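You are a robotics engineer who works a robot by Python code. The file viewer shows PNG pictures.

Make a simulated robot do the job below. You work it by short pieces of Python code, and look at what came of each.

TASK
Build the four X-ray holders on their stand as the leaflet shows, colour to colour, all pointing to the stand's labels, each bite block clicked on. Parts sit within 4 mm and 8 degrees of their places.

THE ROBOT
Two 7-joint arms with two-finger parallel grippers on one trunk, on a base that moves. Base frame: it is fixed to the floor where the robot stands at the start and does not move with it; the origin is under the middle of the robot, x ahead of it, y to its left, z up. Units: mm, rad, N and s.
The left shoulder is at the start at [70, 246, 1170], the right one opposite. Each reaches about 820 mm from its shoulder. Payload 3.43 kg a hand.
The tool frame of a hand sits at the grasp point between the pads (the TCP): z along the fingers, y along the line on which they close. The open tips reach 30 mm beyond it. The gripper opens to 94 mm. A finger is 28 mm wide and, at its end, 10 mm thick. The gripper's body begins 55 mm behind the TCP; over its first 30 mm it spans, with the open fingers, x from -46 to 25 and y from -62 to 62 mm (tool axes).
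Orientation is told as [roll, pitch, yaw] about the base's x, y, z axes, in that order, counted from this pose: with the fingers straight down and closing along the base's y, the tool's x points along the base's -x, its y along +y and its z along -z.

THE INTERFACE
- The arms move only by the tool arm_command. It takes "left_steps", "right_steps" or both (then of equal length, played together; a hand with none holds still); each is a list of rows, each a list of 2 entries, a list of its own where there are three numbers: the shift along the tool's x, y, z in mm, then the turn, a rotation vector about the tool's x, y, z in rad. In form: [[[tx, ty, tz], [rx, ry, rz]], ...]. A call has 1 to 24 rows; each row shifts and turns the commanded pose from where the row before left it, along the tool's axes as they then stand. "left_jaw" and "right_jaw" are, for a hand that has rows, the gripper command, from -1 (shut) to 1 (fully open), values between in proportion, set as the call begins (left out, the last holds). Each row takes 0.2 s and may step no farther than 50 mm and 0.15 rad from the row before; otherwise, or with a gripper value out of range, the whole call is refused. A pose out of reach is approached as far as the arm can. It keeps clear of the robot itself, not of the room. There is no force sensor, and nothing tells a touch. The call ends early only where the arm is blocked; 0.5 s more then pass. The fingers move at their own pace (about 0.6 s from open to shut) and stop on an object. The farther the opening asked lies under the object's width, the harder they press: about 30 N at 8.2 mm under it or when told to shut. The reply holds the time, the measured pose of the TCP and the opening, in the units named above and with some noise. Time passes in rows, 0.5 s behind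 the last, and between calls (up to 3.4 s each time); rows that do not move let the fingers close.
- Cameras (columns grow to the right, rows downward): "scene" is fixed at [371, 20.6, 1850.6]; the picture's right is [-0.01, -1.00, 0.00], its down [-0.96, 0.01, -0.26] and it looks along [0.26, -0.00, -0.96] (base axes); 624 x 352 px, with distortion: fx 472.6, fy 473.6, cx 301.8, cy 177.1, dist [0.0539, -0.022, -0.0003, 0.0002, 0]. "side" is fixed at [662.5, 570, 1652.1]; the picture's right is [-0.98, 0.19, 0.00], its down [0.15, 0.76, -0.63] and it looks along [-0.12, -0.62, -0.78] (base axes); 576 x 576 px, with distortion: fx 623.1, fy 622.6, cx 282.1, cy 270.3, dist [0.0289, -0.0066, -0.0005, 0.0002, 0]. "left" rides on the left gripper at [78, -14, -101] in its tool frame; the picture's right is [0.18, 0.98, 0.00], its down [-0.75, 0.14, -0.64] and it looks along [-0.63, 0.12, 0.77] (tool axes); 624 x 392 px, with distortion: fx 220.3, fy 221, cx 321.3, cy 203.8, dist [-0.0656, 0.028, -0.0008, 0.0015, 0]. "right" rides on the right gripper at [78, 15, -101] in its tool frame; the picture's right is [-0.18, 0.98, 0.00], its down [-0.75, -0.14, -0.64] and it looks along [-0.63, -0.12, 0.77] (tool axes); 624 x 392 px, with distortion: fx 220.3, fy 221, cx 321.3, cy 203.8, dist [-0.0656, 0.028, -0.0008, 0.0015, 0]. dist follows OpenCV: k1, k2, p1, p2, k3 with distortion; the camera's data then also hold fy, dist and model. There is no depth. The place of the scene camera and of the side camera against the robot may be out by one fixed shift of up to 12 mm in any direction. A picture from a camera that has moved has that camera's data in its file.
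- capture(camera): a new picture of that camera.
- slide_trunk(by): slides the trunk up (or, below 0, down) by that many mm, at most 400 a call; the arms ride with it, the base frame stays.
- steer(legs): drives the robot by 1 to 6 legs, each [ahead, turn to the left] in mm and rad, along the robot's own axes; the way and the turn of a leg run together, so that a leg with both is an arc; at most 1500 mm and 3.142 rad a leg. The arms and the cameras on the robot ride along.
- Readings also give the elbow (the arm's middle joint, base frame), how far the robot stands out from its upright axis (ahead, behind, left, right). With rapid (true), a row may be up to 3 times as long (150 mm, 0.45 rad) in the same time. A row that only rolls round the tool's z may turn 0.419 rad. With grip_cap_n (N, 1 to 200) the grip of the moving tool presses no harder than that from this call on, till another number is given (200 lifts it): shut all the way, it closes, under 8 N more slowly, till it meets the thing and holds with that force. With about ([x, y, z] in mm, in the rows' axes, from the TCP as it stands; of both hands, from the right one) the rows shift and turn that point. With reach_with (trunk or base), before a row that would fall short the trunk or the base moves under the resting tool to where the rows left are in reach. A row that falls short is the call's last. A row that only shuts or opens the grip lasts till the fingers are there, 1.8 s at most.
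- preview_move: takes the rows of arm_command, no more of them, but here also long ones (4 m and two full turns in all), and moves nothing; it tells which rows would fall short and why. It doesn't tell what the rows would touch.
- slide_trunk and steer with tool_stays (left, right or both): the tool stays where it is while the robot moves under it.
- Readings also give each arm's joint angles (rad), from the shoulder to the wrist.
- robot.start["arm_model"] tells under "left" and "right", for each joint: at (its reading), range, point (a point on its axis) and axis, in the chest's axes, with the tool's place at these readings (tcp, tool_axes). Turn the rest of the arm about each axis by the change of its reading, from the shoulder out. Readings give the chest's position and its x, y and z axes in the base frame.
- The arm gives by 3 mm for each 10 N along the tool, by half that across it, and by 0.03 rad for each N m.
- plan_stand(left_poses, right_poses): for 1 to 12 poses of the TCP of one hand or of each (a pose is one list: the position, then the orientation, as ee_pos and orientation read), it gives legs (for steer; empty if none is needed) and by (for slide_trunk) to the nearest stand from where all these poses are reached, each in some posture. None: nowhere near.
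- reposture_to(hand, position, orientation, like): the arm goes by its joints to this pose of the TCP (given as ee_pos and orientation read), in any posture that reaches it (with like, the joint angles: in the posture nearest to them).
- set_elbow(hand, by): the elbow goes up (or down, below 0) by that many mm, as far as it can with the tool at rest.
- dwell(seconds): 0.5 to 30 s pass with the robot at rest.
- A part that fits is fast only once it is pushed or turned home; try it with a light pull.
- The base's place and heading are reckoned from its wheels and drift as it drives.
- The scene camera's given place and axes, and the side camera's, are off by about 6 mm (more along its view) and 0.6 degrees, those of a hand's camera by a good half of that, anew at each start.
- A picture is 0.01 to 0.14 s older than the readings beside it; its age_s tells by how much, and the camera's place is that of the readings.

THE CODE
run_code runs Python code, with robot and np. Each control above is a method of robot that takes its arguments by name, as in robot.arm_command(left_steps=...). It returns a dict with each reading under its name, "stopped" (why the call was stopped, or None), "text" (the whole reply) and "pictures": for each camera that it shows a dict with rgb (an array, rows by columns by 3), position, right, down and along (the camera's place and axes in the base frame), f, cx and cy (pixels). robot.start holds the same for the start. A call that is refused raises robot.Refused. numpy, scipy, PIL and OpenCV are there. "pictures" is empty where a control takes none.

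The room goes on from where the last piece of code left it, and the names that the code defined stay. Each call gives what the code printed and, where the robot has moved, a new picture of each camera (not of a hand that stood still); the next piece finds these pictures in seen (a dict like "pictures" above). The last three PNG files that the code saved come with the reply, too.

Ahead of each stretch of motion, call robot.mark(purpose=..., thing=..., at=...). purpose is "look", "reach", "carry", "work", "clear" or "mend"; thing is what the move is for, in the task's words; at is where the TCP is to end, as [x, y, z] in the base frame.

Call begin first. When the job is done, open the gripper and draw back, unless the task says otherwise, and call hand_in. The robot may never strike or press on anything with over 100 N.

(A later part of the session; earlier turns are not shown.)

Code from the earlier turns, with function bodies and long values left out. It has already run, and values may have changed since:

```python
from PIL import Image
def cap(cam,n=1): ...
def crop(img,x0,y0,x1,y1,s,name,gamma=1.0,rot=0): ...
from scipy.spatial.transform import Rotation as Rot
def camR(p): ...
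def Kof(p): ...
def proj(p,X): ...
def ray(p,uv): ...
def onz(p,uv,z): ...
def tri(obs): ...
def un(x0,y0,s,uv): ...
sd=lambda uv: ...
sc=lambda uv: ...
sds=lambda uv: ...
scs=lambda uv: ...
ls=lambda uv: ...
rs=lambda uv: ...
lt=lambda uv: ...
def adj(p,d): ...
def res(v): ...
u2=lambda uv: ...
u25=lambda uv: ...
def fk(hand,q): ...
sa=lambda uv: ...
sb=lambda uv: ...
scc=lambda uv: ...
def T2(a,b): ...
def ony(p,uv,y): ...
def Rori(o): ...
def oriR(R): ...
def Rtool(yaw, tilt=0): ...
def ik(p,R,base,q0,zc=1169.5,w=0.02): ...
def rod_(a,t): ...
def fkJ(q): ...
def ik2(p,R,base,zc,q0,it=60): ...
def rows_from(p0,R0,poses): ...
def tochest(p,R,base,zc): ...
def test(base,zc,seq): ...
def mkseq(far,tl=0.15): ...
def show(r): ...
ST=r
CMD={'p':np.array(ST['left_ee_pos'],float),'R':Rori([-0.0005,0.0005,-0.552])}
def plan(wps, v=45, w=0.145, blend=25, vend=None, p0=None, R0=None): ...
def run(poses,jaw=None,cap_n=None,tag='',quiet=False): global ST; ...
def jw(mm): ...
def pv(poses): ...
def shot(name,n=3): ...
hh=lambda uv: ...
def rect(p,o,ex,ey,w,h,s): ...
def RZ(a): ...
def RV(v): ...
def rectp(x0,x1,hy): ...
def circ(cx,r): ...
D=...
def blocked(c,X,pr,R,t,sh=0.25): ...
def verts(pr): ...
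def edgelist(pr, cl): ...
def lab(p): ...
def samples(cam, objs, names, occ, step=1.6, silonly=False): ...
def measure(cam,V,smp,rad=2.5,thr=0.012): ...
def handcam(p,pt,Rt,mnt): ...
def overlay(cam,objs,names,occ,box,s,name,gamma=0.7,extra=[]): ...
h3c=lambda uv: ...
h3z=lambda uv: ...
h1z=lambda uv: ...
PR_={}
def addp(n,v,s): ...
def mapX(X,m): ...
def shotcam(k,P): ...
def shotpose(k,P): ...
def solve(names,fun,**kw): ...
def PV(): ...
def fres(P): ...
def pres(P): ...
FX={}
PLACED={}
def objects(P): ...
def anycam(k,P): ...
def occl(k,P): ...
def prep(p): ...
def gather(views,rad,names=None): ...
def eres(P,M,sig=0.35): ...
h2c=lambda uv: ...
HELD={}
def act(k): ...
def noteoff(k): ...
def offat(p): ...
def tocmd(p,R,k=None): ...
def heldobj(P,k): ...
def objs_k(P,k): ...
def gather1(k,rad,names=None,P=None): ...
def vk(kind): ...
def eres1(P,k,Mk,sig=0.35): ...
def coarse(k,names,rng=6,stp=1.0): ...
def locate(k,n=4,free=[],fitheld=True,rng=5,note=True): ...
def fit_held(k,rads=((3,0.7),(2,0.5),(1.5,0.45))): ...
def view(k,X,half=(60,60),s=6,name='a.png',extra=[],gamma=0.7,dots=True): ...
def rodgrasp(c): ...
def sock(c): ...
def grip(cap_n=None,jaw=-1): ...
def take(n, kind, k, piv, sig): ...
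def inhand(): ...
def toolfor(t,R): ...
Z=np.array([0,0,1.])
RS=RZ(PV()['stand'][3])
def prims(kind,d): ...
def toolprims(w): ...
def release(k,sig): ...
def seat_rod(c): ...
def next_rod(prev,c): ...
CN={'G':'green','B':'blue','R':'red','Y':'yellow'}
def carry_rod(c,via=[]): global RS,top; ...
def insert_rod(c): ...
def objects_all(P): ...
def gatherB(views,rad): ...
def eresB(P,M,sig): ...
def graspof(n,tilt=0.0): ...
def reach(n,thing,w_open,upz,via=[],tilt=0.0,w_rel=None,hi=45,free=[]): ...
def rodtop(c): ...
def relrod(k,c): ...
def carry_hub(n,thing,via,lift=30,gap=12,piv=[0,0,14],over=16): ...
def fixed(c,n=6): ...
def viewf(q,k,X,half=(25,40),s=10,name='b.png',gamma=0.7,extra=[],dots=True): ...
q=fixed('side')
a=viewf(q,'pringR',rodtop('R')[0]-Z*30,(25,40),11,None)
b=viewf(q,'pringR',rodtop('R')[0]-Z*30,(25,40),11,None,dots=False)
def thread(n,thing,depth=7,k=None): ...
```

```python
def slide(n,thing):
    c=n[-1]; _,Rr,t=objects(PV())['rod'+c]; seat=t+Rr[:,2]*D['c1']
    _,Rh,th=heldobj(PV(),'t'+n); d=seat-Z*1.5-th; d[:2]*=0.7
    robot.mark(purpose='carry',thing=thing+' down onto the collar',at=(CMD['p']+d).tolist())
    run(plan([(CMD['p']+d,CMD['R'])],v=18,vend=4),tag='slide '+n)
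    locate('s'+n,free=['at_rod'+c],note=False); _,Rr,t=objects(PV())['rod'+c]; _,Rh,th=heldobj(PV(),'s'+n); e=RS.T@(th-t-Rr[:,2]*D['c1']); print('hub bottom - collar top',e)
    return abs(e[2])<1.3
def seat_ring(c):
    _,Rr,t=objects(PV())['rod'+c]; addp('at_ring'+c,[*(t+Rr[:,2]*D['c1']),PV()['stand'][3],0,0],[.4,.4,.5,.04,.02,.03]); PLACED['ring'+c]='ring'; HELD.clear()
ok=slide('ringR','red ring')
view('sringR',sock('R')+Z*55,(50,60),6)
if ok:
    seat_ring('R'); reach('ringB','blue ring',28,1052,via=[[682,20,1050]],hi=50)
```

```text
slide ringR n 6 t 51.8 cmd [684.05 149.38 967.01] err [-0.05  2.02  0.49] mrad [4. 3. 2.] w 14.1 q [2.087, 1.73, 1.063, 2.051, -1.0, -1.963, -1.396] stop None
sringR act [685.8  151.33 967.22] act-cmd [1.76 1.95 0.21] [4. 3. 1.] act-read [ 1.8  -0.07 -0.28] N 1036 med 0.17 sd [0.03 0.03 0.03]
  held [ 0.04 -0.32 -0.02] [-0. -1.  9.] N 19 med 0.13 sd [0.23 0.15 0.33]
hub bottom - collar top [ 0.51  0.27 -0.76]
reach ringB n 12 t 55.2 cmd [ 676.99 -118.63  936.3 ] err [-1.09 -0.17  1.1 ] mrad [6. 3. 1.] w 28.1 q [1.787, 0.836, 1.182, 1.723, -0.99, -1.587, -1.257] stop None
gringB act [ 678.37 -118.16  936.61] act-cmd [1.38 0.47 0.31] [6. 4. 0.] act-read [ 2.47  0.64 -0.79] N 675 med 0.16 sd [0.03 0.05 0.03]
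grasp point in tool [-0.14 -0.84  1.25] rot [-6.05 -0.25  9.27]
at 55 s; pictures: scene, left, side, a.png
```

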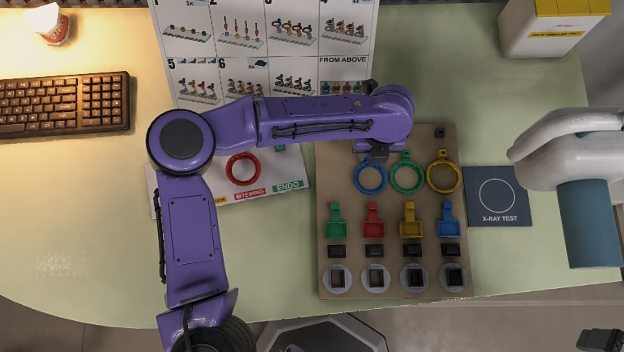

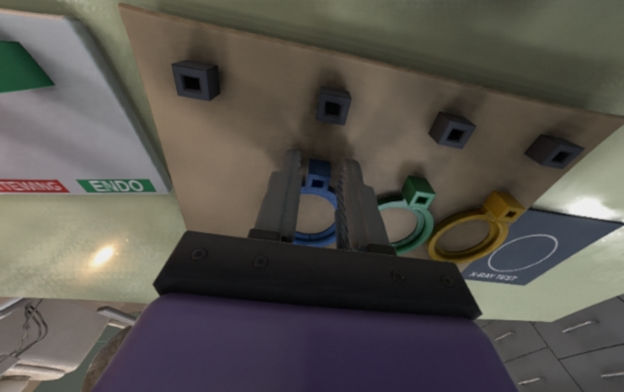

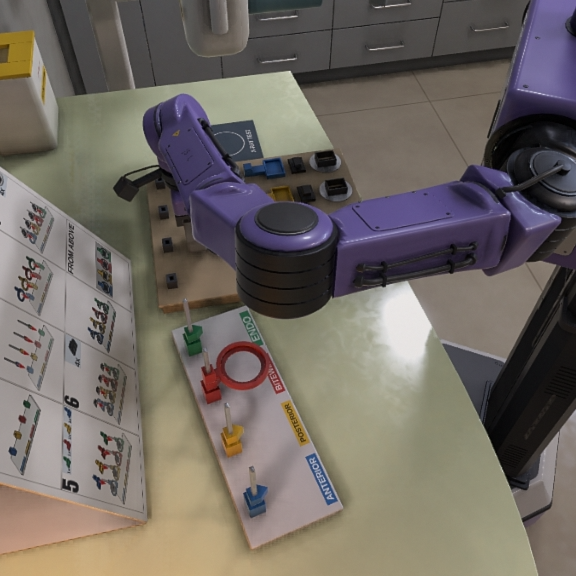

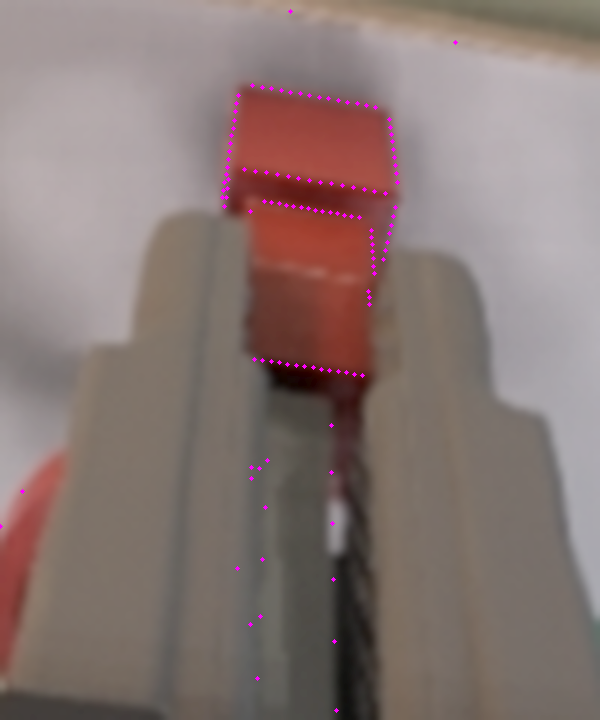

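```python
def fitfixed(names,cams=('side','scene'),hand=[],rads=((2.5,.6),(1.6,.4)),n=5):
    Q={c:fixed(c,n) for c in cams}
    def cm(k,P): return Q[k] if k in Q else shotcam(k,P)
    for rad,sg in rads:
        P=PV(); O=objects(P); M={}
        for k in list(cams)+hand:
            c=cm(k,P); sm=samples(c,O,names,[] if k in Q else occl(k,P)); M[k]={n_:measure(c,vk(O[n_][0])@O[n_][1].T+O[n_][2],s,rad) for n_,s in sm.items()}
        def f(P):
            O=objects(P); r=[]
            for k in M:
                for n_,(I,J,S,q,nn,w) in M[k].items():
                    V=vk(O[n_][0])@O[n_][1].T+O[n_][2]; r.append(((proj(cm(k,P),V[I]*(1-S[:,None])+V[J]*S[:,None])-q)*nn).sum(1)*w/sg)
            return np.concatenate(r)
        solve(['at_'+n_ for n_ in names],f,n=6)
    P=PV()
    for n_ in names:
        v=P['at_'+n_]; print(n_,RS.T@(v[:3]-sock(n_[-1])),'yaw %.1f'%np.degrees(v[3]-P['stand'][3]),'tilt',np.degrees(RS.T@[v[4],v[5],0])[:2])
    return Q
PR_['at_ringR'][2][2]=2
Q=fitfixed(['ringR','rodR'],cams=('side',))
viewf(Q['side'],'gringB',sock('R')+[-25,0,50],(50,40),8)
carry_hub('ringB','blue ring',via=[[674,-10,1064]],lift=50)
```

```text
ringR [-0.86 -0.06 45.09] yaw -0.6 tilt [-0.73 -1.24]
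rodR [-0.37  0.27 -0.61] yaw -0.7 tilt [-0.52 -0.47]
grip n 1 t 55.8 cmd [ 676.99 -118.63  936.3 ] err [-1.19  0.13  0.7 ] mrad [5. 3. 1.] w 14.2 q [1.785, 0.836, 1.182, 1.723, -0.991, -1.587, -1.257] stop None
held at [-3.65  0.   40.75] pitch 0.2
hover ringB n 15 t 59.4 cmd [ 649.42  306.92 1050.76] err [-1.42  0.08  1.24] mrad [ 3.  3. -4.] w 14.2 q [1.955, 2.082, 1.546, 2.009, -0.616, -2.512, -1.463] stop None
pringB act [ 650.02  307.67 1051.39] act-cmd [0.6  0.75 0.63] [ 3.  6. -3.] act-read [ 2.02  0.67 -0.61] N 1012 med 0.18 sd [0.08 0.05 0.11]
  held [-0.09 -0.36 -0.44] [-0. 11. -1.] N 42 med 0.24 sd [0.2  0.16 0.3 ]
hub bottom - rod top [-2.07 -1.57 12.7 ] turn vs rod [ 3. 17. -8.] rod lean [218.  -2.  -4.]
at 59 s; pictures: scene, left, side, b.png, a.png
```

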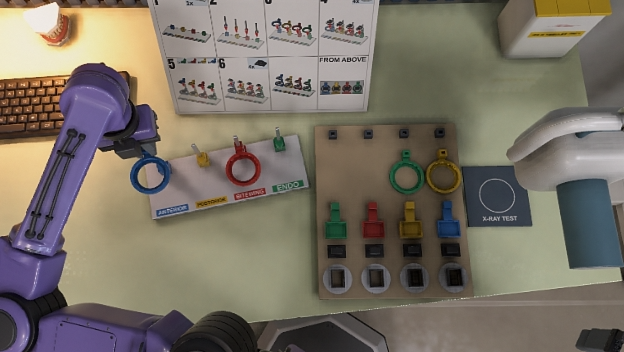

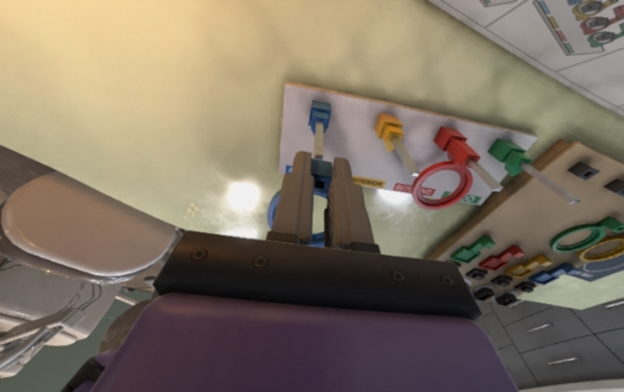

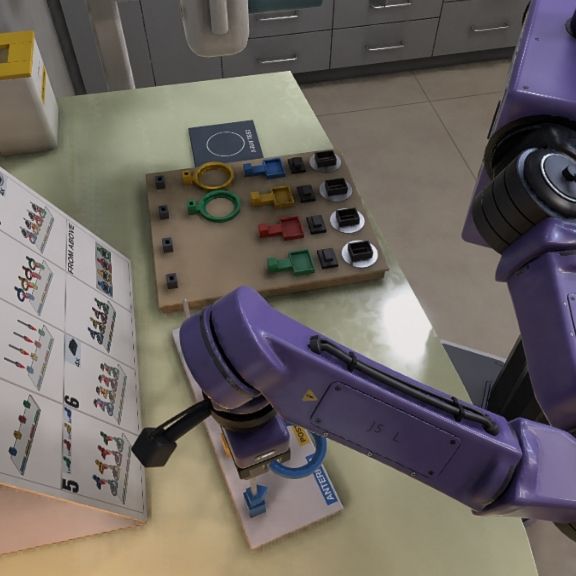

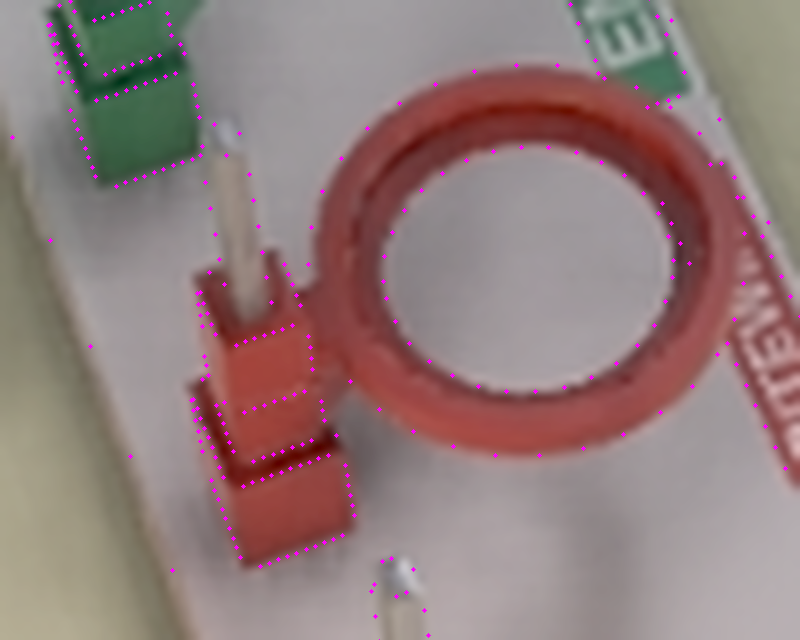

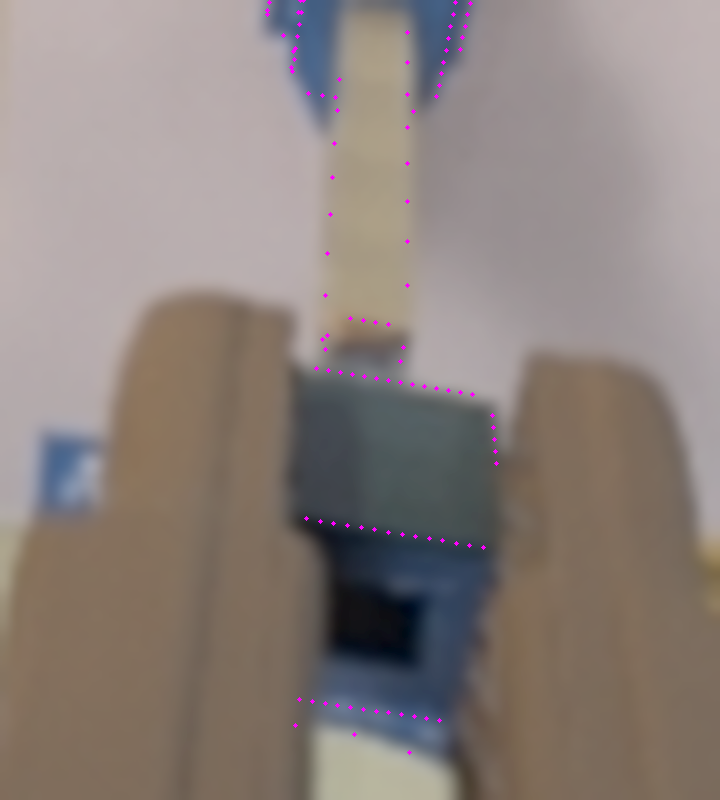

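```python
def topmarks(c):
    tp,Rr=rodtop(c); return [tp+Rr@[a,b,0] for a in(-2.3,2.3) for b in(-2.3,2.3)]
a=view('pringB',rodtop('B')[0],(14,14),18,None,extra=topmarks('B'),dots=False,gamma=1)
b=view('pringB',rodtop('Y')[0],(14,14),18,None,extra=topmarks('Y'),dots=False,gamma=1)
c=view('pringR',rodtop('B')[0],(14,14),18,None,extra=topmarks('B'),dots=False,gamma=1)
Image.fromarray(np.hstack([a,b,c])).save('a.png')
```

```text
at 59 s; pictures: a.png
```

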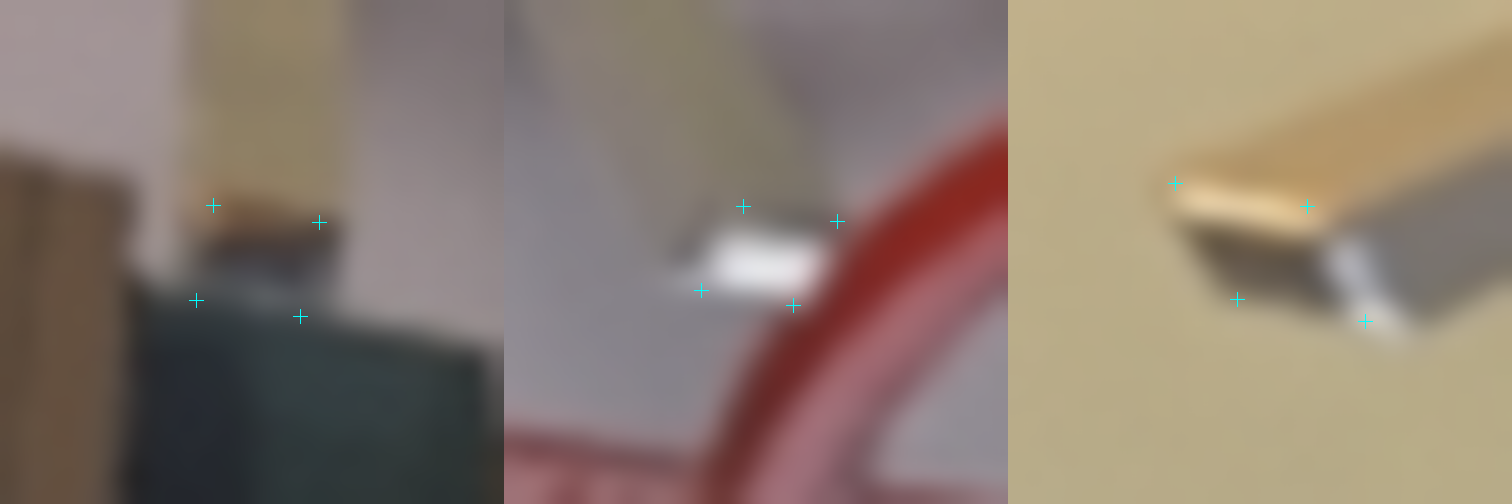

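```python
e=thread('ringB','blue ring')
ok=abs(e[2]+7)<1.5 and np.abs(e[:2]).max()<1.2
if ok: ok=slide('ringB','blue ring')
if ok:
    seat_ring('B'); reach('ringG','green ring',28,1052,via=[[678,10,1050]],hi=45)
```

```text
thread ringB n 4 t 60.6 cmd [ 650.53  308.79 1031.12] err [-1.33  1.81  0.68] mrad [ 3.  1. -1.] w 14.2 q [2.023, 2.115, 1.454, 2.023, -0.726, -2.449, -1.522] stop None
tringB act [ 651.79  310.23 1031.61] act-cmd [1.26 1.43 0.5 ] [1. 2. 0.] act-read [ 2.59 -0.37 -0.19] N 965 med 0.17 sd [0.07 0.05 0.1 ]
  held [-0.08 -0.37 -0.41] [-1. 11. -1.] N 42 med 0.22 sd [0.2  0.16 0.3 ]
hub bottom - rod top [-0.91  0.18 -7.08] turn vs rod [  3. -16.  -1.] rod lean [219.  -8.  12.]
slide ringB n 6 t 62.2 cmd [650.62 308.41 968.58] err [-0.92  0.59  1.42] mrad [ 2.  0. -1.] w 14.2 q [2.142, 2.197, 1.225, 2.039, -0.979, -2.288, -1.669] stop None
sringB act [651.67 309.81 969.47] act-cmd [1.05 1.4  0.89] [0. 3. 1.] act-read [ 1.97  0.81 -0.53] N 901 med 0.17 sd [0.05 0.04 0.07]
  held [ 0.23 -0.45 -0.02] [-1. -1. -1.] N 19 med 0.09 sd [0.23 0.17 0.34]
hub bottom - collar top [ 0.33  0.06 -0.68]
reach ringG n 17 t 67.1 cmd [ 678.7  -193.49  935.15] err [-0.3   1.09  1.05] mrad [-1. -0. -2.] w 28.0 q [1.641, 0.616, 1.353, 1.494, -0.997, -1.672, -1.203] stop None
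gringG act [ 680.03 -191.2   936.8 ] act-cmd [1.34 2.29 1.65] [-6. -5.  2.] act-read [1.63 1.2  0.6 ] N 474 med 0.22 sd [0.04 0.04 0.05]
grasp point in tool [-0.88  0.34  1.43] rot [ 7.82 -7.9   6.08]
at 67 s; pictures: scene, left, side
```

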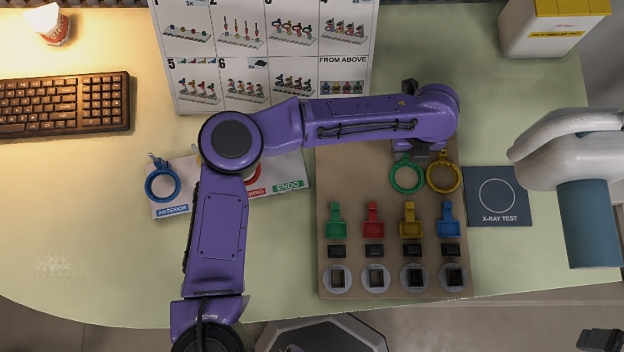

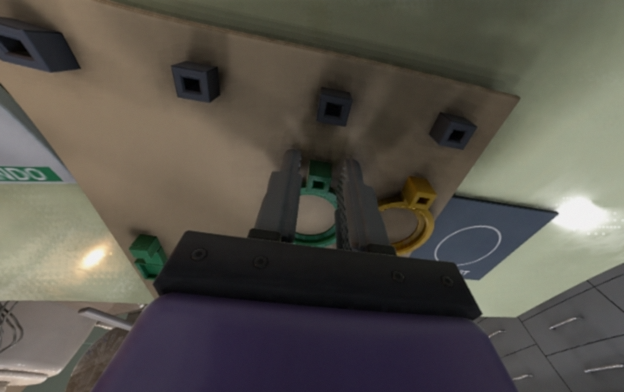

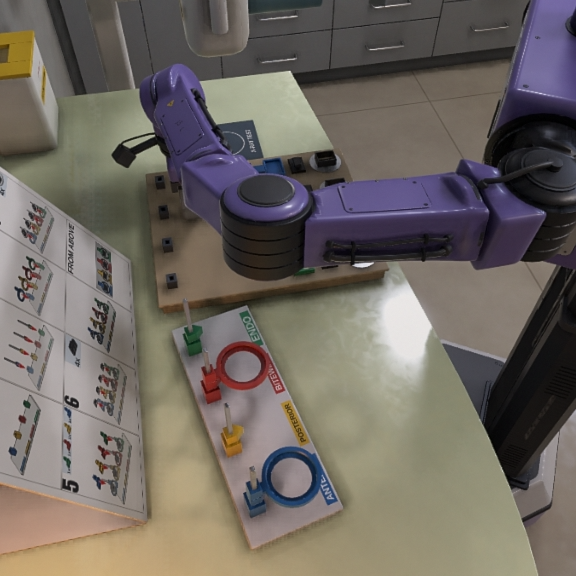

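```python
q=fixed('scene',3); qs=fixed('side',3)
crop(q['rgb'],380,60,600,210,6,'b.png',0.7)
print('wrist',act('gringG')[0]+Z*190)
for z in [1110,1140,1170]: print(z,onz(q,[(460,112),(456,130),(445,140),(425,141),(400,140)],z)[:,:2].round().tolist())
print('yoke tip',tri([(q,u25((1272,385))),(qs,u2((438,62)))]))
print('body',onz(q,[u25((1290,350)),u25((1330,300)),u25((1287,430))],1130).round(), onz(q,[u25((1290,350)),u25((1330,300))],1200).round(),ony(qs,[u2((362,20)),u2((370,70)),u2((385,100))],-335).round())
carry_hub('ringG','green ring',via=[[696,-10,1062]],lift=45)
```

```text
wrist [ 680.03 -191.2  1126.8 ]
1110 [[683.0, -240.0], [651.0, -231.0], [634.0, -212.0], [632.0, -179.0], [634.0, -139.0]]
1140 [[670.0, -230.0], [640.0, -221.0], [623.0, -202.0], [621.0, -171.0], [623.0, -132.0]]
1170 [[657.0, -219.0], [628.0, -210.0], [612.0, -193.0], [611.0, -163.0], [612.0, -126.0]]
yoke tip (array([ 595.39, -290.18, 1157.87]), [array([ 0.22, -0.55]), array([0.55, 0.27])])
body [[ 627. -316. 1130.]
 [ 661. -345. 1130.]
 [ 574. -308. 1130.]] [[ 602. -283. 1200.]
 [ 632. -309. 1200.]] [[ 646. -335. 1172.]
 [ 646. -335. 1132.]
 [ 637. -335. 1106.]]
grip n 1 t 67.7 cmd [ 678.7  -193.49  935.15] err [-0.2   1.19  0.65] mrad [-1. -0. -0.] w 14.2 q [1.639, 0.614, 1.353, 1.492, -0.997, -1.67, -1.203] stop None
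held at [-4.69  0.   40.9 ] pitch 7.9
hover ringG n 11 t 70.4 cmd [ 702.05   69.62 1049.94] err [1.15 2.38 0.56] mrad [1. 5. 3.] w 14.2 q [1.993, 1.426, 1.316, 1.929, -0.742, -2.103, -1.145] stop None
pringG act [ 704.08   72.29 1050.38] act-cmd [2.03 2.68 0.44] [4. 7. 1.] act-read [ 0.88  0.29 -0.12] N 1064 med 0.24 sd [0.07 0.06 0.05]
  held [-0.2  -0.22 -0.08] [-0.  6.  2.] N 42 med 0.12 sd [0.2  0.15 0.31]
hub bottom - rod top [ 0.19  0.98 11.82] turn vs rod [-6. 23. 17.] rod lean [206.   9.  -7.]
at 70 s; pictures: scene, left, side, b.png, a.png
```

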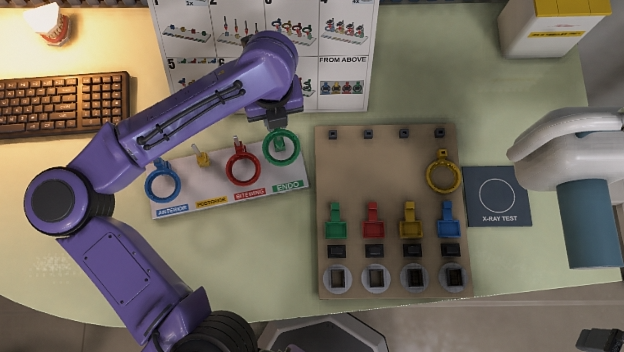

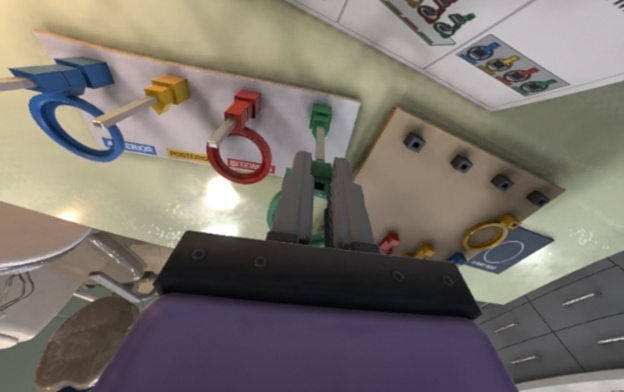

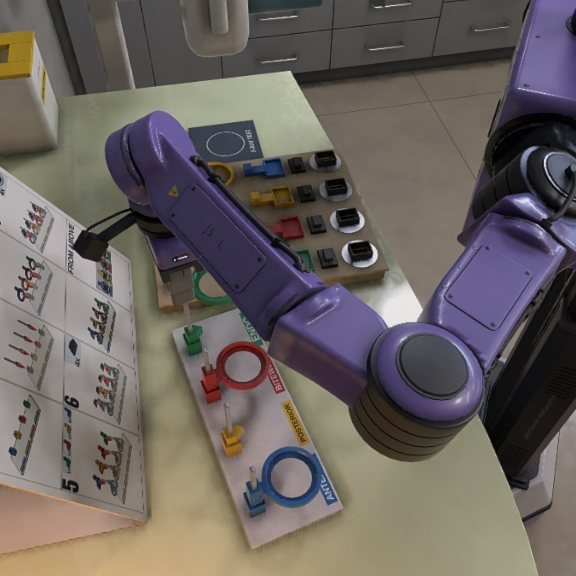

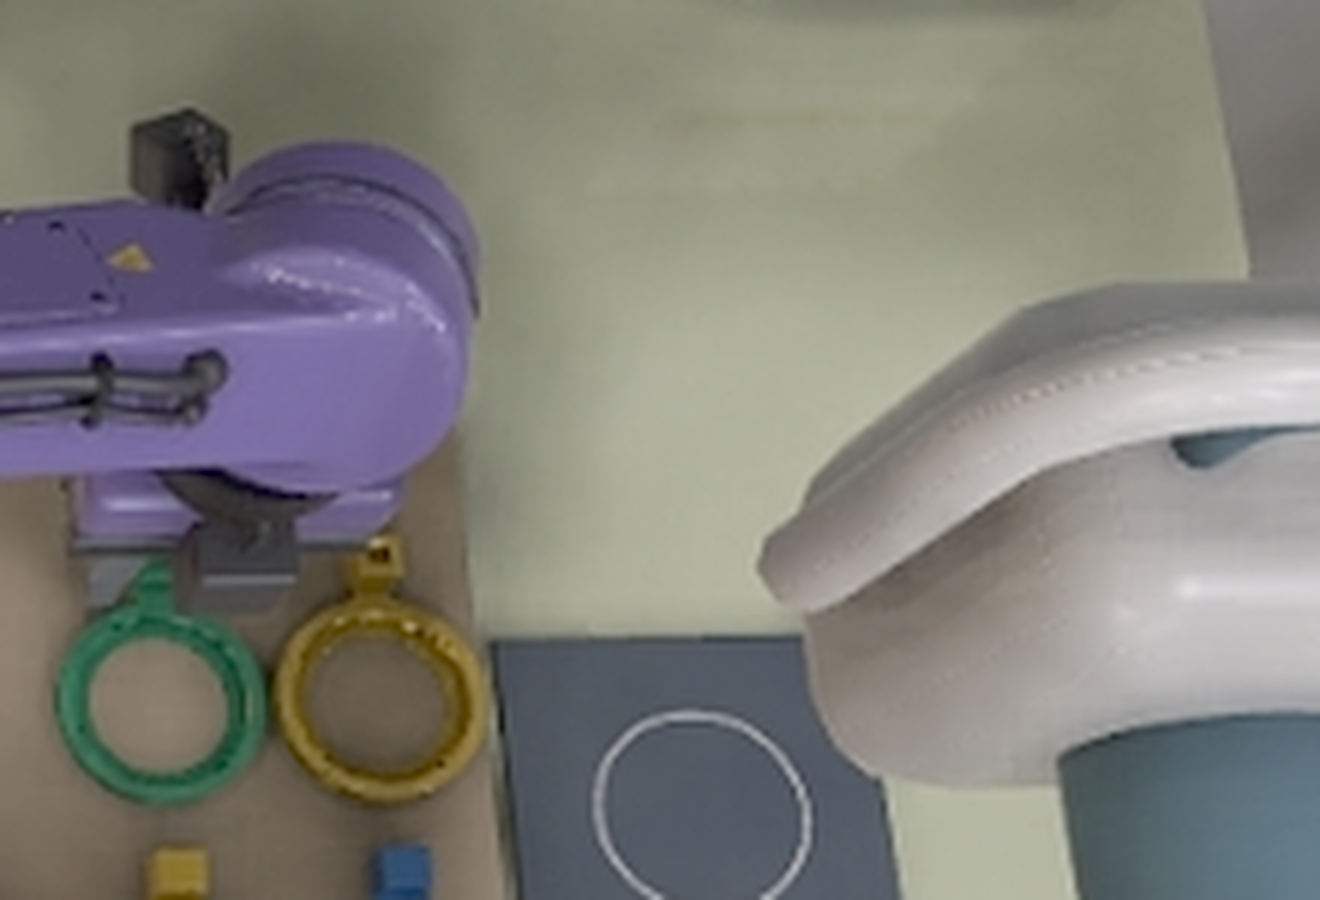

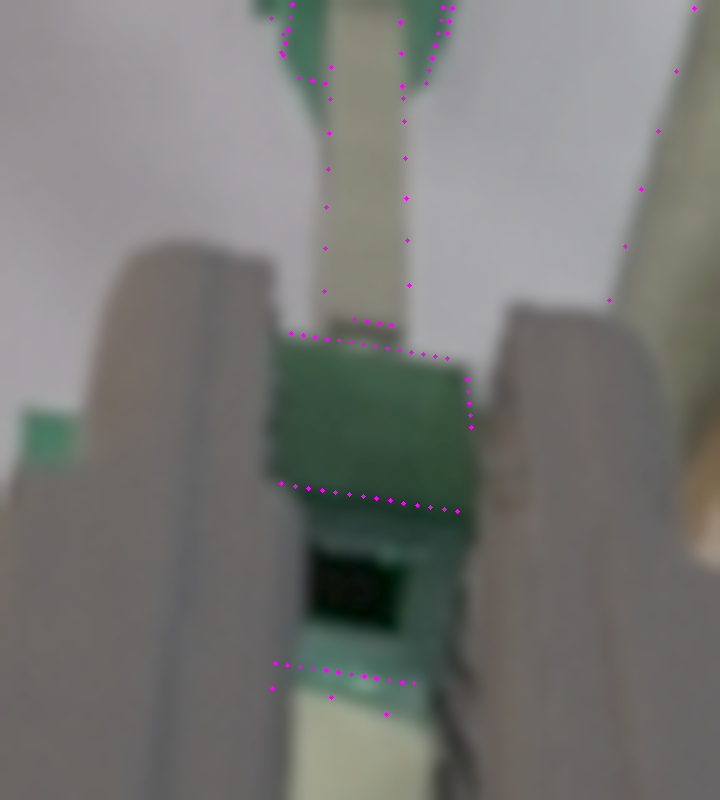

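```python
e=thread('ringG','green ring')
ok=abs(e[2]+7)<1.5 and np.abs(e[:2]).max()<1.2
if ok: ok=slide('ringG','green ring')
if ok:
    seat_ring('G'); reach('ringY','yellow ring',28,1050,via=[[695,10,1045]],hi=38,tilt=-0.13)
```

```text
thread ringG n 4 t 71.5 cmd [ 701.5    68.51 1031.19] err [-1.3   1.09  1.01] mrad [1. 3. 2.] w 14.2 q [1.963, 1.44, 1.297, 1.962, -0.824, -2.025, -1.183] stop None
tringG act [ 702.03   70.67 1031.06] act-cmd [ 0.53  2.16 -0.12] [1. 2. 1.] act-read [ 1.83  1.07 -1.14] N 1022 med 0.19 sd [0.06 0.05 0.04]
  held [-0.33 -0.23 -0.14] [0. 7. 1.] N 43 med 0.15 sd [0.2  0.15 0.31]
hub bottom - rod top [-1.64 -0.11 -7.65] turn vs rod [-12.   4.   6.] rod lean [209.  11.  -5.]
at 72 s; pictures: scene, left, side
```

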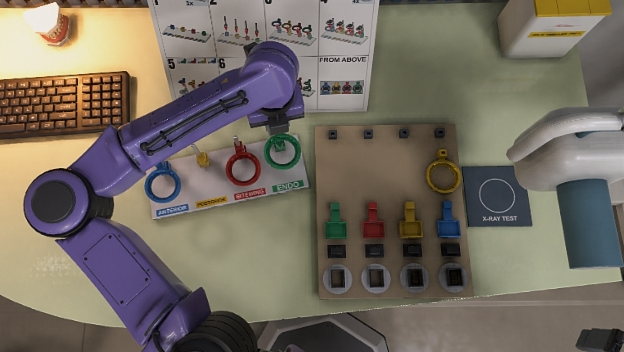

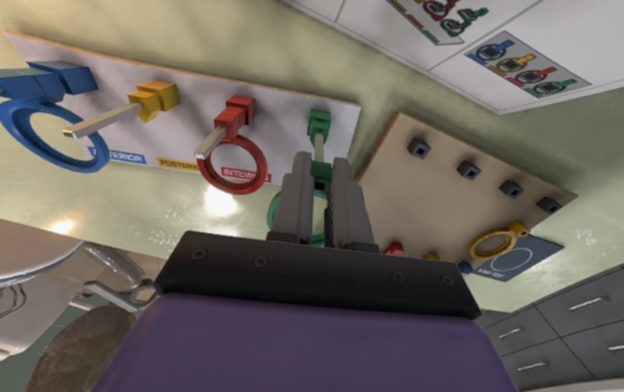

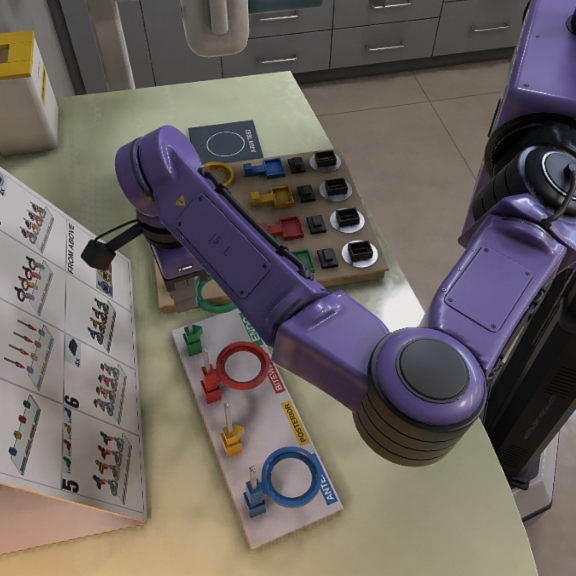

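```python
ok=slide('ringG','green ring')
if ok:
    seat_ring('G'); reach('ringY','yellow ring',28,1050,via=[[695,10,1045]],hi=38,tilt=-0.13)
```

```text
slide ringG n 6 t 73.2 cmd [702.85  69.34 969.21] err [-1.65  0.96 -0.01] mrad [1. 3. 2.] w 14.2 q [1.869, 1.445, 1.22, 1.967, -1.009, -1.81, -1.293] stop None
sringG act [703.39  71.34 969.11] act-cmd [ 0.54  2.   -0.1 ] [2. 2. 1.] act-read [ 2.19  1.04 -0.09] N 888 med 0.16 sd [0.03 0.04 0.03]
  held [-0.21 -0.25  0.17] [-1. -5.  1.] N 20 med 0.13 sd [0.23 0.15 0.33]
hub bottom - collar top [-0.5  -0.06 -1.15]
reach ringY n 14 t 77.0 cmd [ 684.49 -268.82  936.54] err [0.71 0.32 0.76] mrad [-0.  0.  1.] w 28.3 q [1.62, 0.291, 1.339, 1.016, -0.749, -1.747, -1.351] stop None
gringY act [ 687.11 -267.04  938.03] act-cmd [2.61 1.78 1.49] [-10.   1.   6.] act-read [1.91 1.46 0.73] N 354 med 0.23 sd [0.07 0.06 0.17]
grasp point in tool [-3.04 -0.48  1.52] rot [  5.92   5.39 -14.7 ]
at 77 s; pictures: scene, left, side
```

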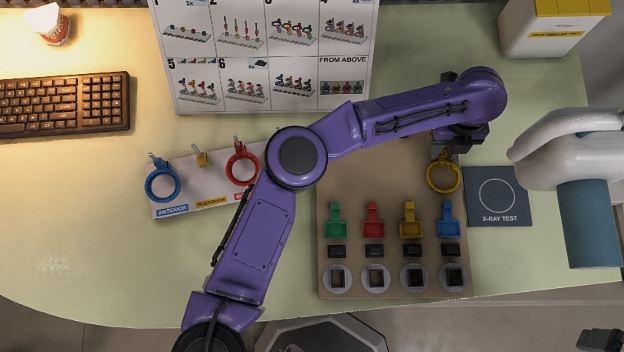

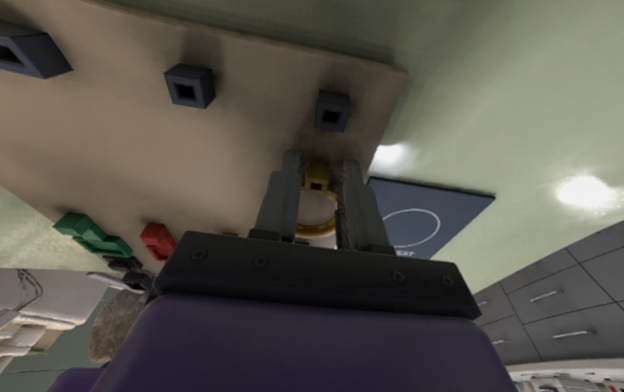

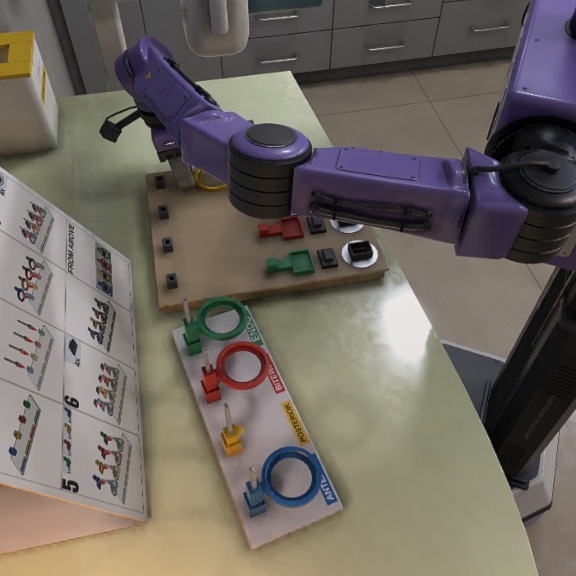

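```python
robot.mark(purpose='reach',thing='yellow ring',at=(CMD['p']+[-2,0,-3.5]).tolist())
run([(CMD['p']+[-2,0.2,-3.5],CMD['R'])],tag='deeper')
locate('gringY',free=['ringY']); g,Rg=graspof('ringY',-0.13); p,R=act('gringY'); print('grasp point in tool',R.T@(g-p))
view('gringY',objects(PV())['ringY'][2]+Z*10,(40,40),7,'b.png',gamma=0.5)
carry_hub('ringY','yellow ring',via=[[686,-170,1000,0],[682,-10,1064]],lift=32)
```

```text
deeper n 1 t 77.5 cmd [ 682.49 -268.62  933.04] err [-0.79  2.02  0.96] mrad [-2. -1.  5.] w 28.3 q [1.616, 0.298, 1.335, 1.031, -0.756, -1.735, -1.347] stop None
gringY act [ 684.22 -265.74  935.28] act-cmd [1.73 2.88 2.24] [-15.   3.   4.] act-read [2.52 0.86 1.28] N 341 med 0.17 sd [0.07 0.05 0.15]
grasp point in tool [-1.83  0.87 -1.4 ]
grip n 1 t 78.0 cmd [ 682.49 -268.62  933.04] err [-0.69  2.12  0.76] mrad [-0. -1.  5.] w 14.1 q [1.616, 0.297, 1.335, 1.031, -0.756, -1.735, -1.347] stop None
held at [-3.55  0.   40.29] pitch -137.0
hover ringY n 16 t 81.7 cmd [ 672.61  228.78 1048.81] err [-0.11 -0.78 -0.31] mrad [ 1. -2. -1.] w 14.1 q [2.101, 1.84, 1.326, 1.925, -0.464, -2.557, -1.208] stop None
pringY act [ 675.    229.54 1048.67] act-cmd [ 2.39  0.77 -0.14] [ 1.  1. -0.] act-read [2.5  1.54 0.17] N 1118 med 0.24 sd [0.08 0.05 0.07]
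  held [ 0.18 -0.4   0.2 ] [-1. 17. -2.] N 40 med 0.23 sd [0.25 0.16 0.27]
hub bottom - rod top [ 0.98 -1.7  11.94] turn vs rod [-7. 24. -0.] rod lean [214.   6.  -5.]
at 82 s; pictures: scene, left, side, b.png, a.png
```

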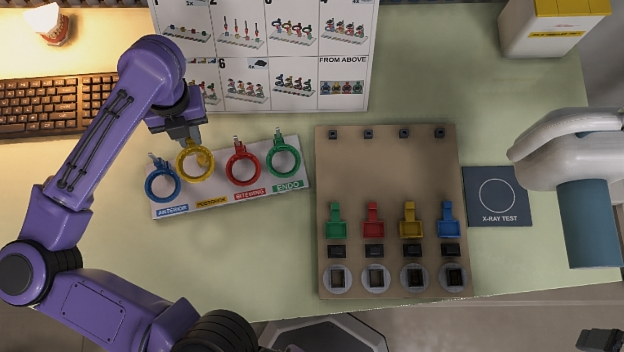

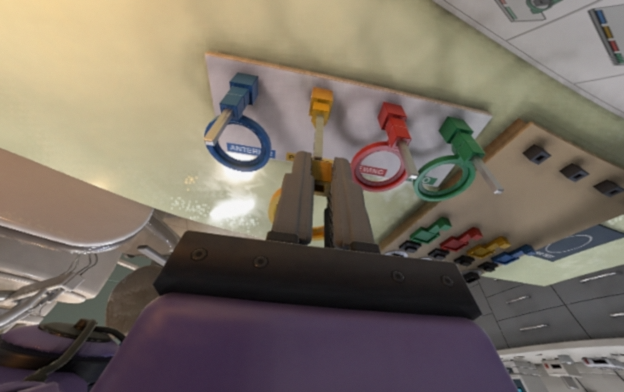

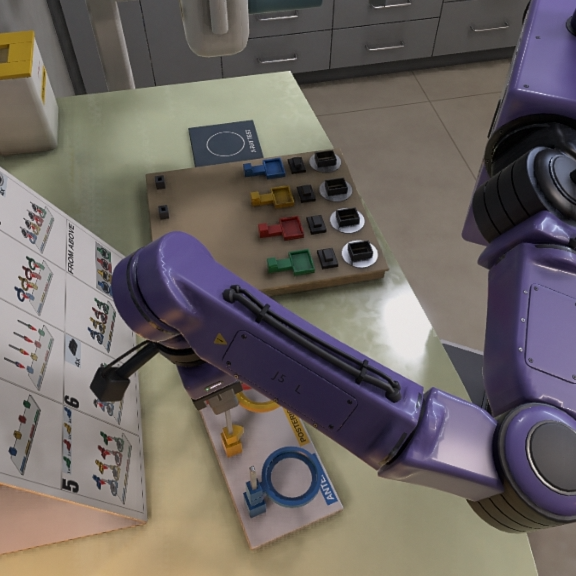

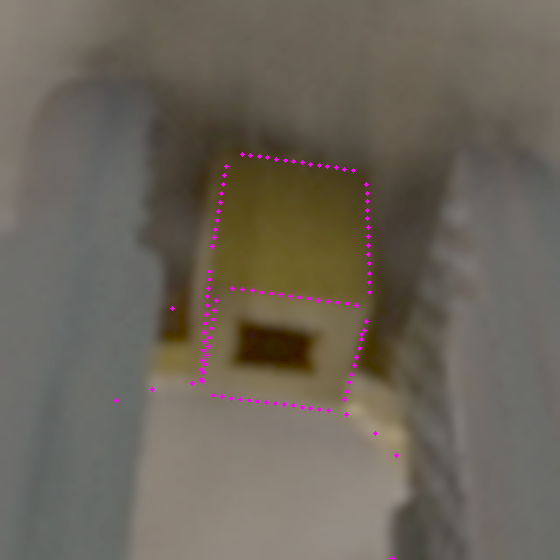

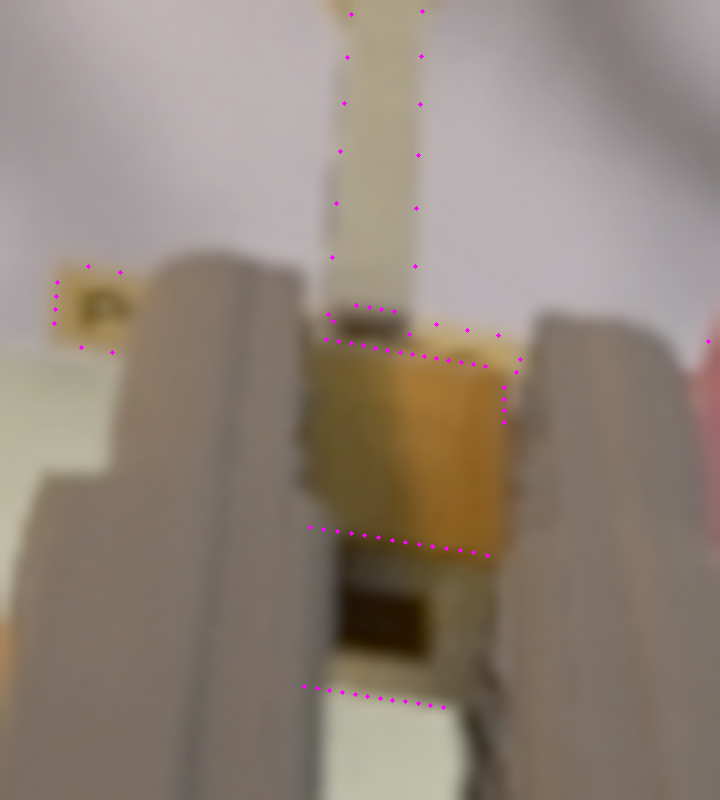

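```python
PR_['in_ringY'][0][4]*=0.5; PR_['in_ringY'][0][1]=-0.25
e=thread('ringY','yellow ring')
ok=abs(e[2]+7)<1.5 and np.abs(e[:2]).max()<1.8
if ok: ok=slide('ringY','yellow ring')
print(ok, ST['left_elbow'])
```

```text
thread ringY n 4 t 82.9 cmd [ 670.85  229.89 1029.95] err [-0.05  1.21  1.75] mrad [-3. -1. -1.] w 14.1 q [2.135, 1.874, 1.26, 1.948, -0.559, -2.487, -1.274] stop None
tringY act [ 673.23  231.58 1030.65] act-cmd [2.38 1.69 0.7 ] [-3.  1. -1.] act-read [ 2.43  0.48 -1.05] N 1083 med 0.22 sd [0.07 0.04 0.06]
  held [-0.04 -0.37  0.06] [-1. 19. -2.] N 40 med 0.15 sd [0.23 0.16 0.27]
hub bottom - rod top [-1.9   0.38 -6.27] turn vs rod [-5.  2. -1.] rod lean [215.  -0.   9.]
False [420.2, 405.1, 1129.7]
at 83 s; pictures: scene, left, side
```

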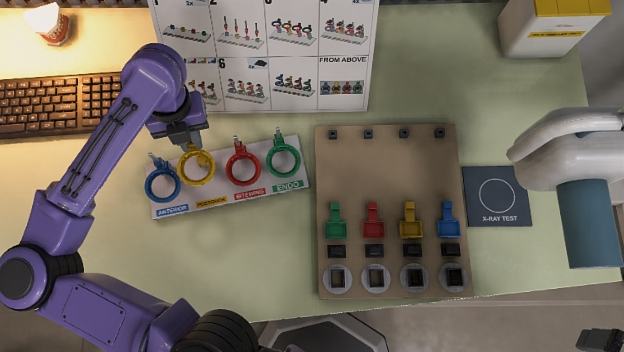

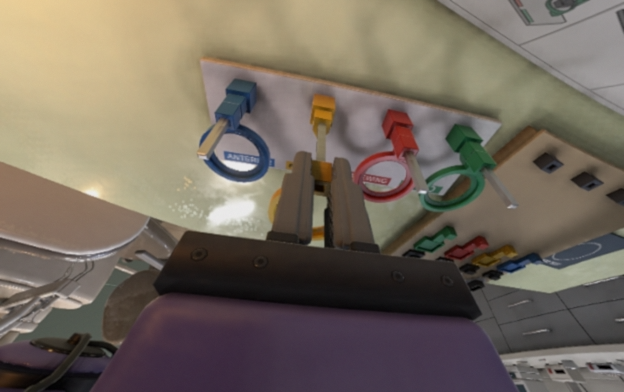

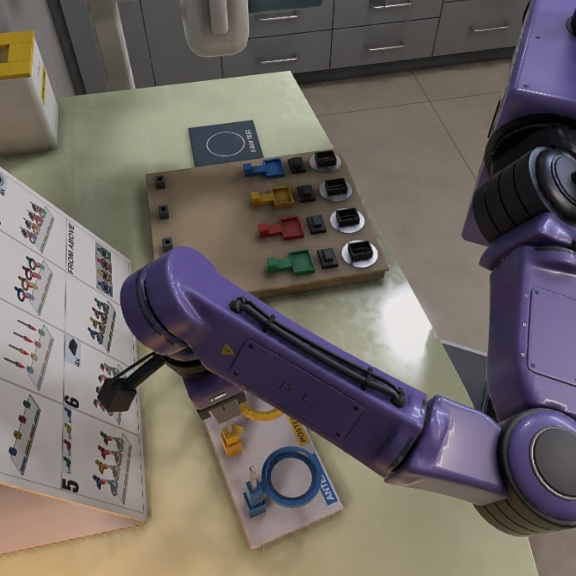

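```python
PR_['at_rodY'][0]=PR_['at_rodY'][1].copy()
ok=slide('ringY','yellow ring'); print(ok)
hd=np.array([np.cos(-0.552),np.sin(-0.552),0])
def pvB(seq,back): return pv([(np.array(p,float)+hd*back,R) for p,R in seq])
R0_,R2=Rtool(0.018),Rtool(0.214)
seq=[([600,250,1050],R2),([424,-47,990],R0_),([424,-47,930],R0_),([424,-47,990],R0_),([603,298,1020],R2),([603,298,965],R2),([603,298,1020],R2),([428,-272,990],R0_),([428,-272,930],R0_),([655,61,1050],R2),([561,-269,930],Rtool(.018,.28)),([640,308,1050],Rtool(.214,.28)),([640,308,1010],Rtool(.214,.28))]
for b in (90,110): print(b,pvB(seq,b))
```

```text
slide ringY n 6 t 84.4 cmd [671.34 229.79 966.61] err [-1.74  0.91  1.59] mrad [-4.  0. -0.] w 14.1 q [2.203, 1.932, 1.044, 1.96, -0.826, -2.257, -1.47] stop None
sringY act [673.18 231.38 966.59] act-cmd [ 1.84  1.59 -0.02] [-4.  3. -2.] act-read [ 3.58  0.68 -1.61] N 906 med 0.21 sd [0.04 0.03 0.04]
  held [-0.08 -0.32  0.22] [-0.  4. -1.] N 17 med 0.15 sd [0.27 0.18 0.3 ]
hub bottom - collar top [-1.89 -0.07 -1.97]
False
90 every row is in reach
110 every row is in reach
at 84 s; pictures: scene, left, side
```

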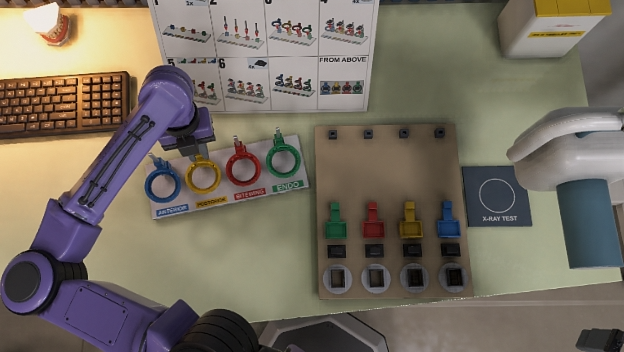

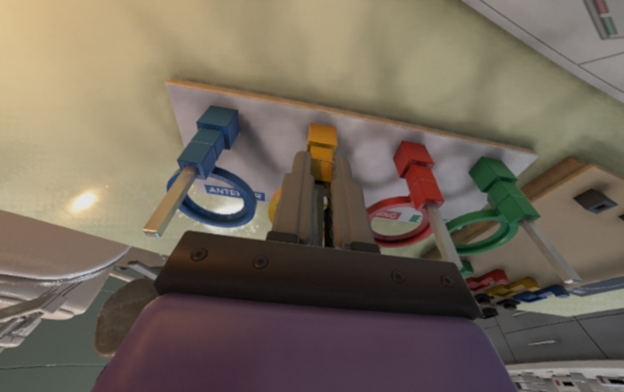

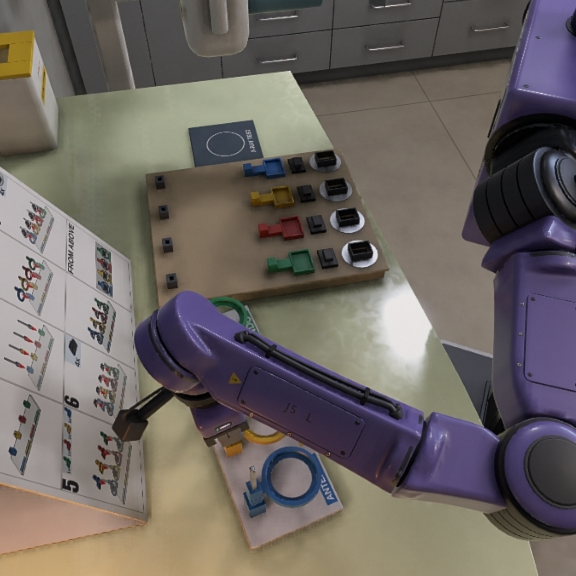

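```python
view('sringY',sock('Y')+Z*50,(40,45),6,'b.png')
seat_ring('Y')
up=CMD['p'].copy(); up[2]=1048
robot.mark(purpose='clear',thing='yellow ring',at=up.tolist())
run([(CMD['p'],CMD['R'])],jaw=jw(28),tag='open',quiet=True)
run(plan([(up,Rtool(0.19,-0.04))],vend=25),tag='rise')
locate('A_end',free=['at_rodY','at_ringY'])
before=ST
robot.mark(purpose='reach',thing='collimators',at=(up-hd*110).tolist())
r=robot.steer(legs=[[-110,0]]); ST=r; show(r)
```

```text
rise n 3 t 86.1 cmd [ 671.34  229.79 1048.  ] err [-0.04  1.81  0.8 ] mrad [ 2. -1.  1.] w 28.4 q [2.131, 1.895, 1.325, 2.005, -0.592, -2.501, -1.278] stop None
A_end act [ 672.93  231.88 1048.41] act-cmd [1.58 2.09 0.41] [ 2.  1. -1.] act-read [ 1.63  0.28 -0.39] N 1074 med 0.20 sd [0.08 0.05 0.08]
{'stopped': None, 'clock': 87.4, 'left_ee_pos': [579.2, 287.6, 1048.5], 'left_orientation': [-0.001, -0.043, -2.951], 'left_width': 28.4, 'left_joint angles': [2.131, 1.895, 1.325, 2.004, -0.59, -2.503, -1.278], 'left_elbow': [314.5, 465.8, 1128.8], 'robot x, y, heading': [28.0, 20.5, -0.553], 'chest position': [28.5, 23.4, 1171.1]}
at 87 s; pictures: scene, right, left, side, b.png
```

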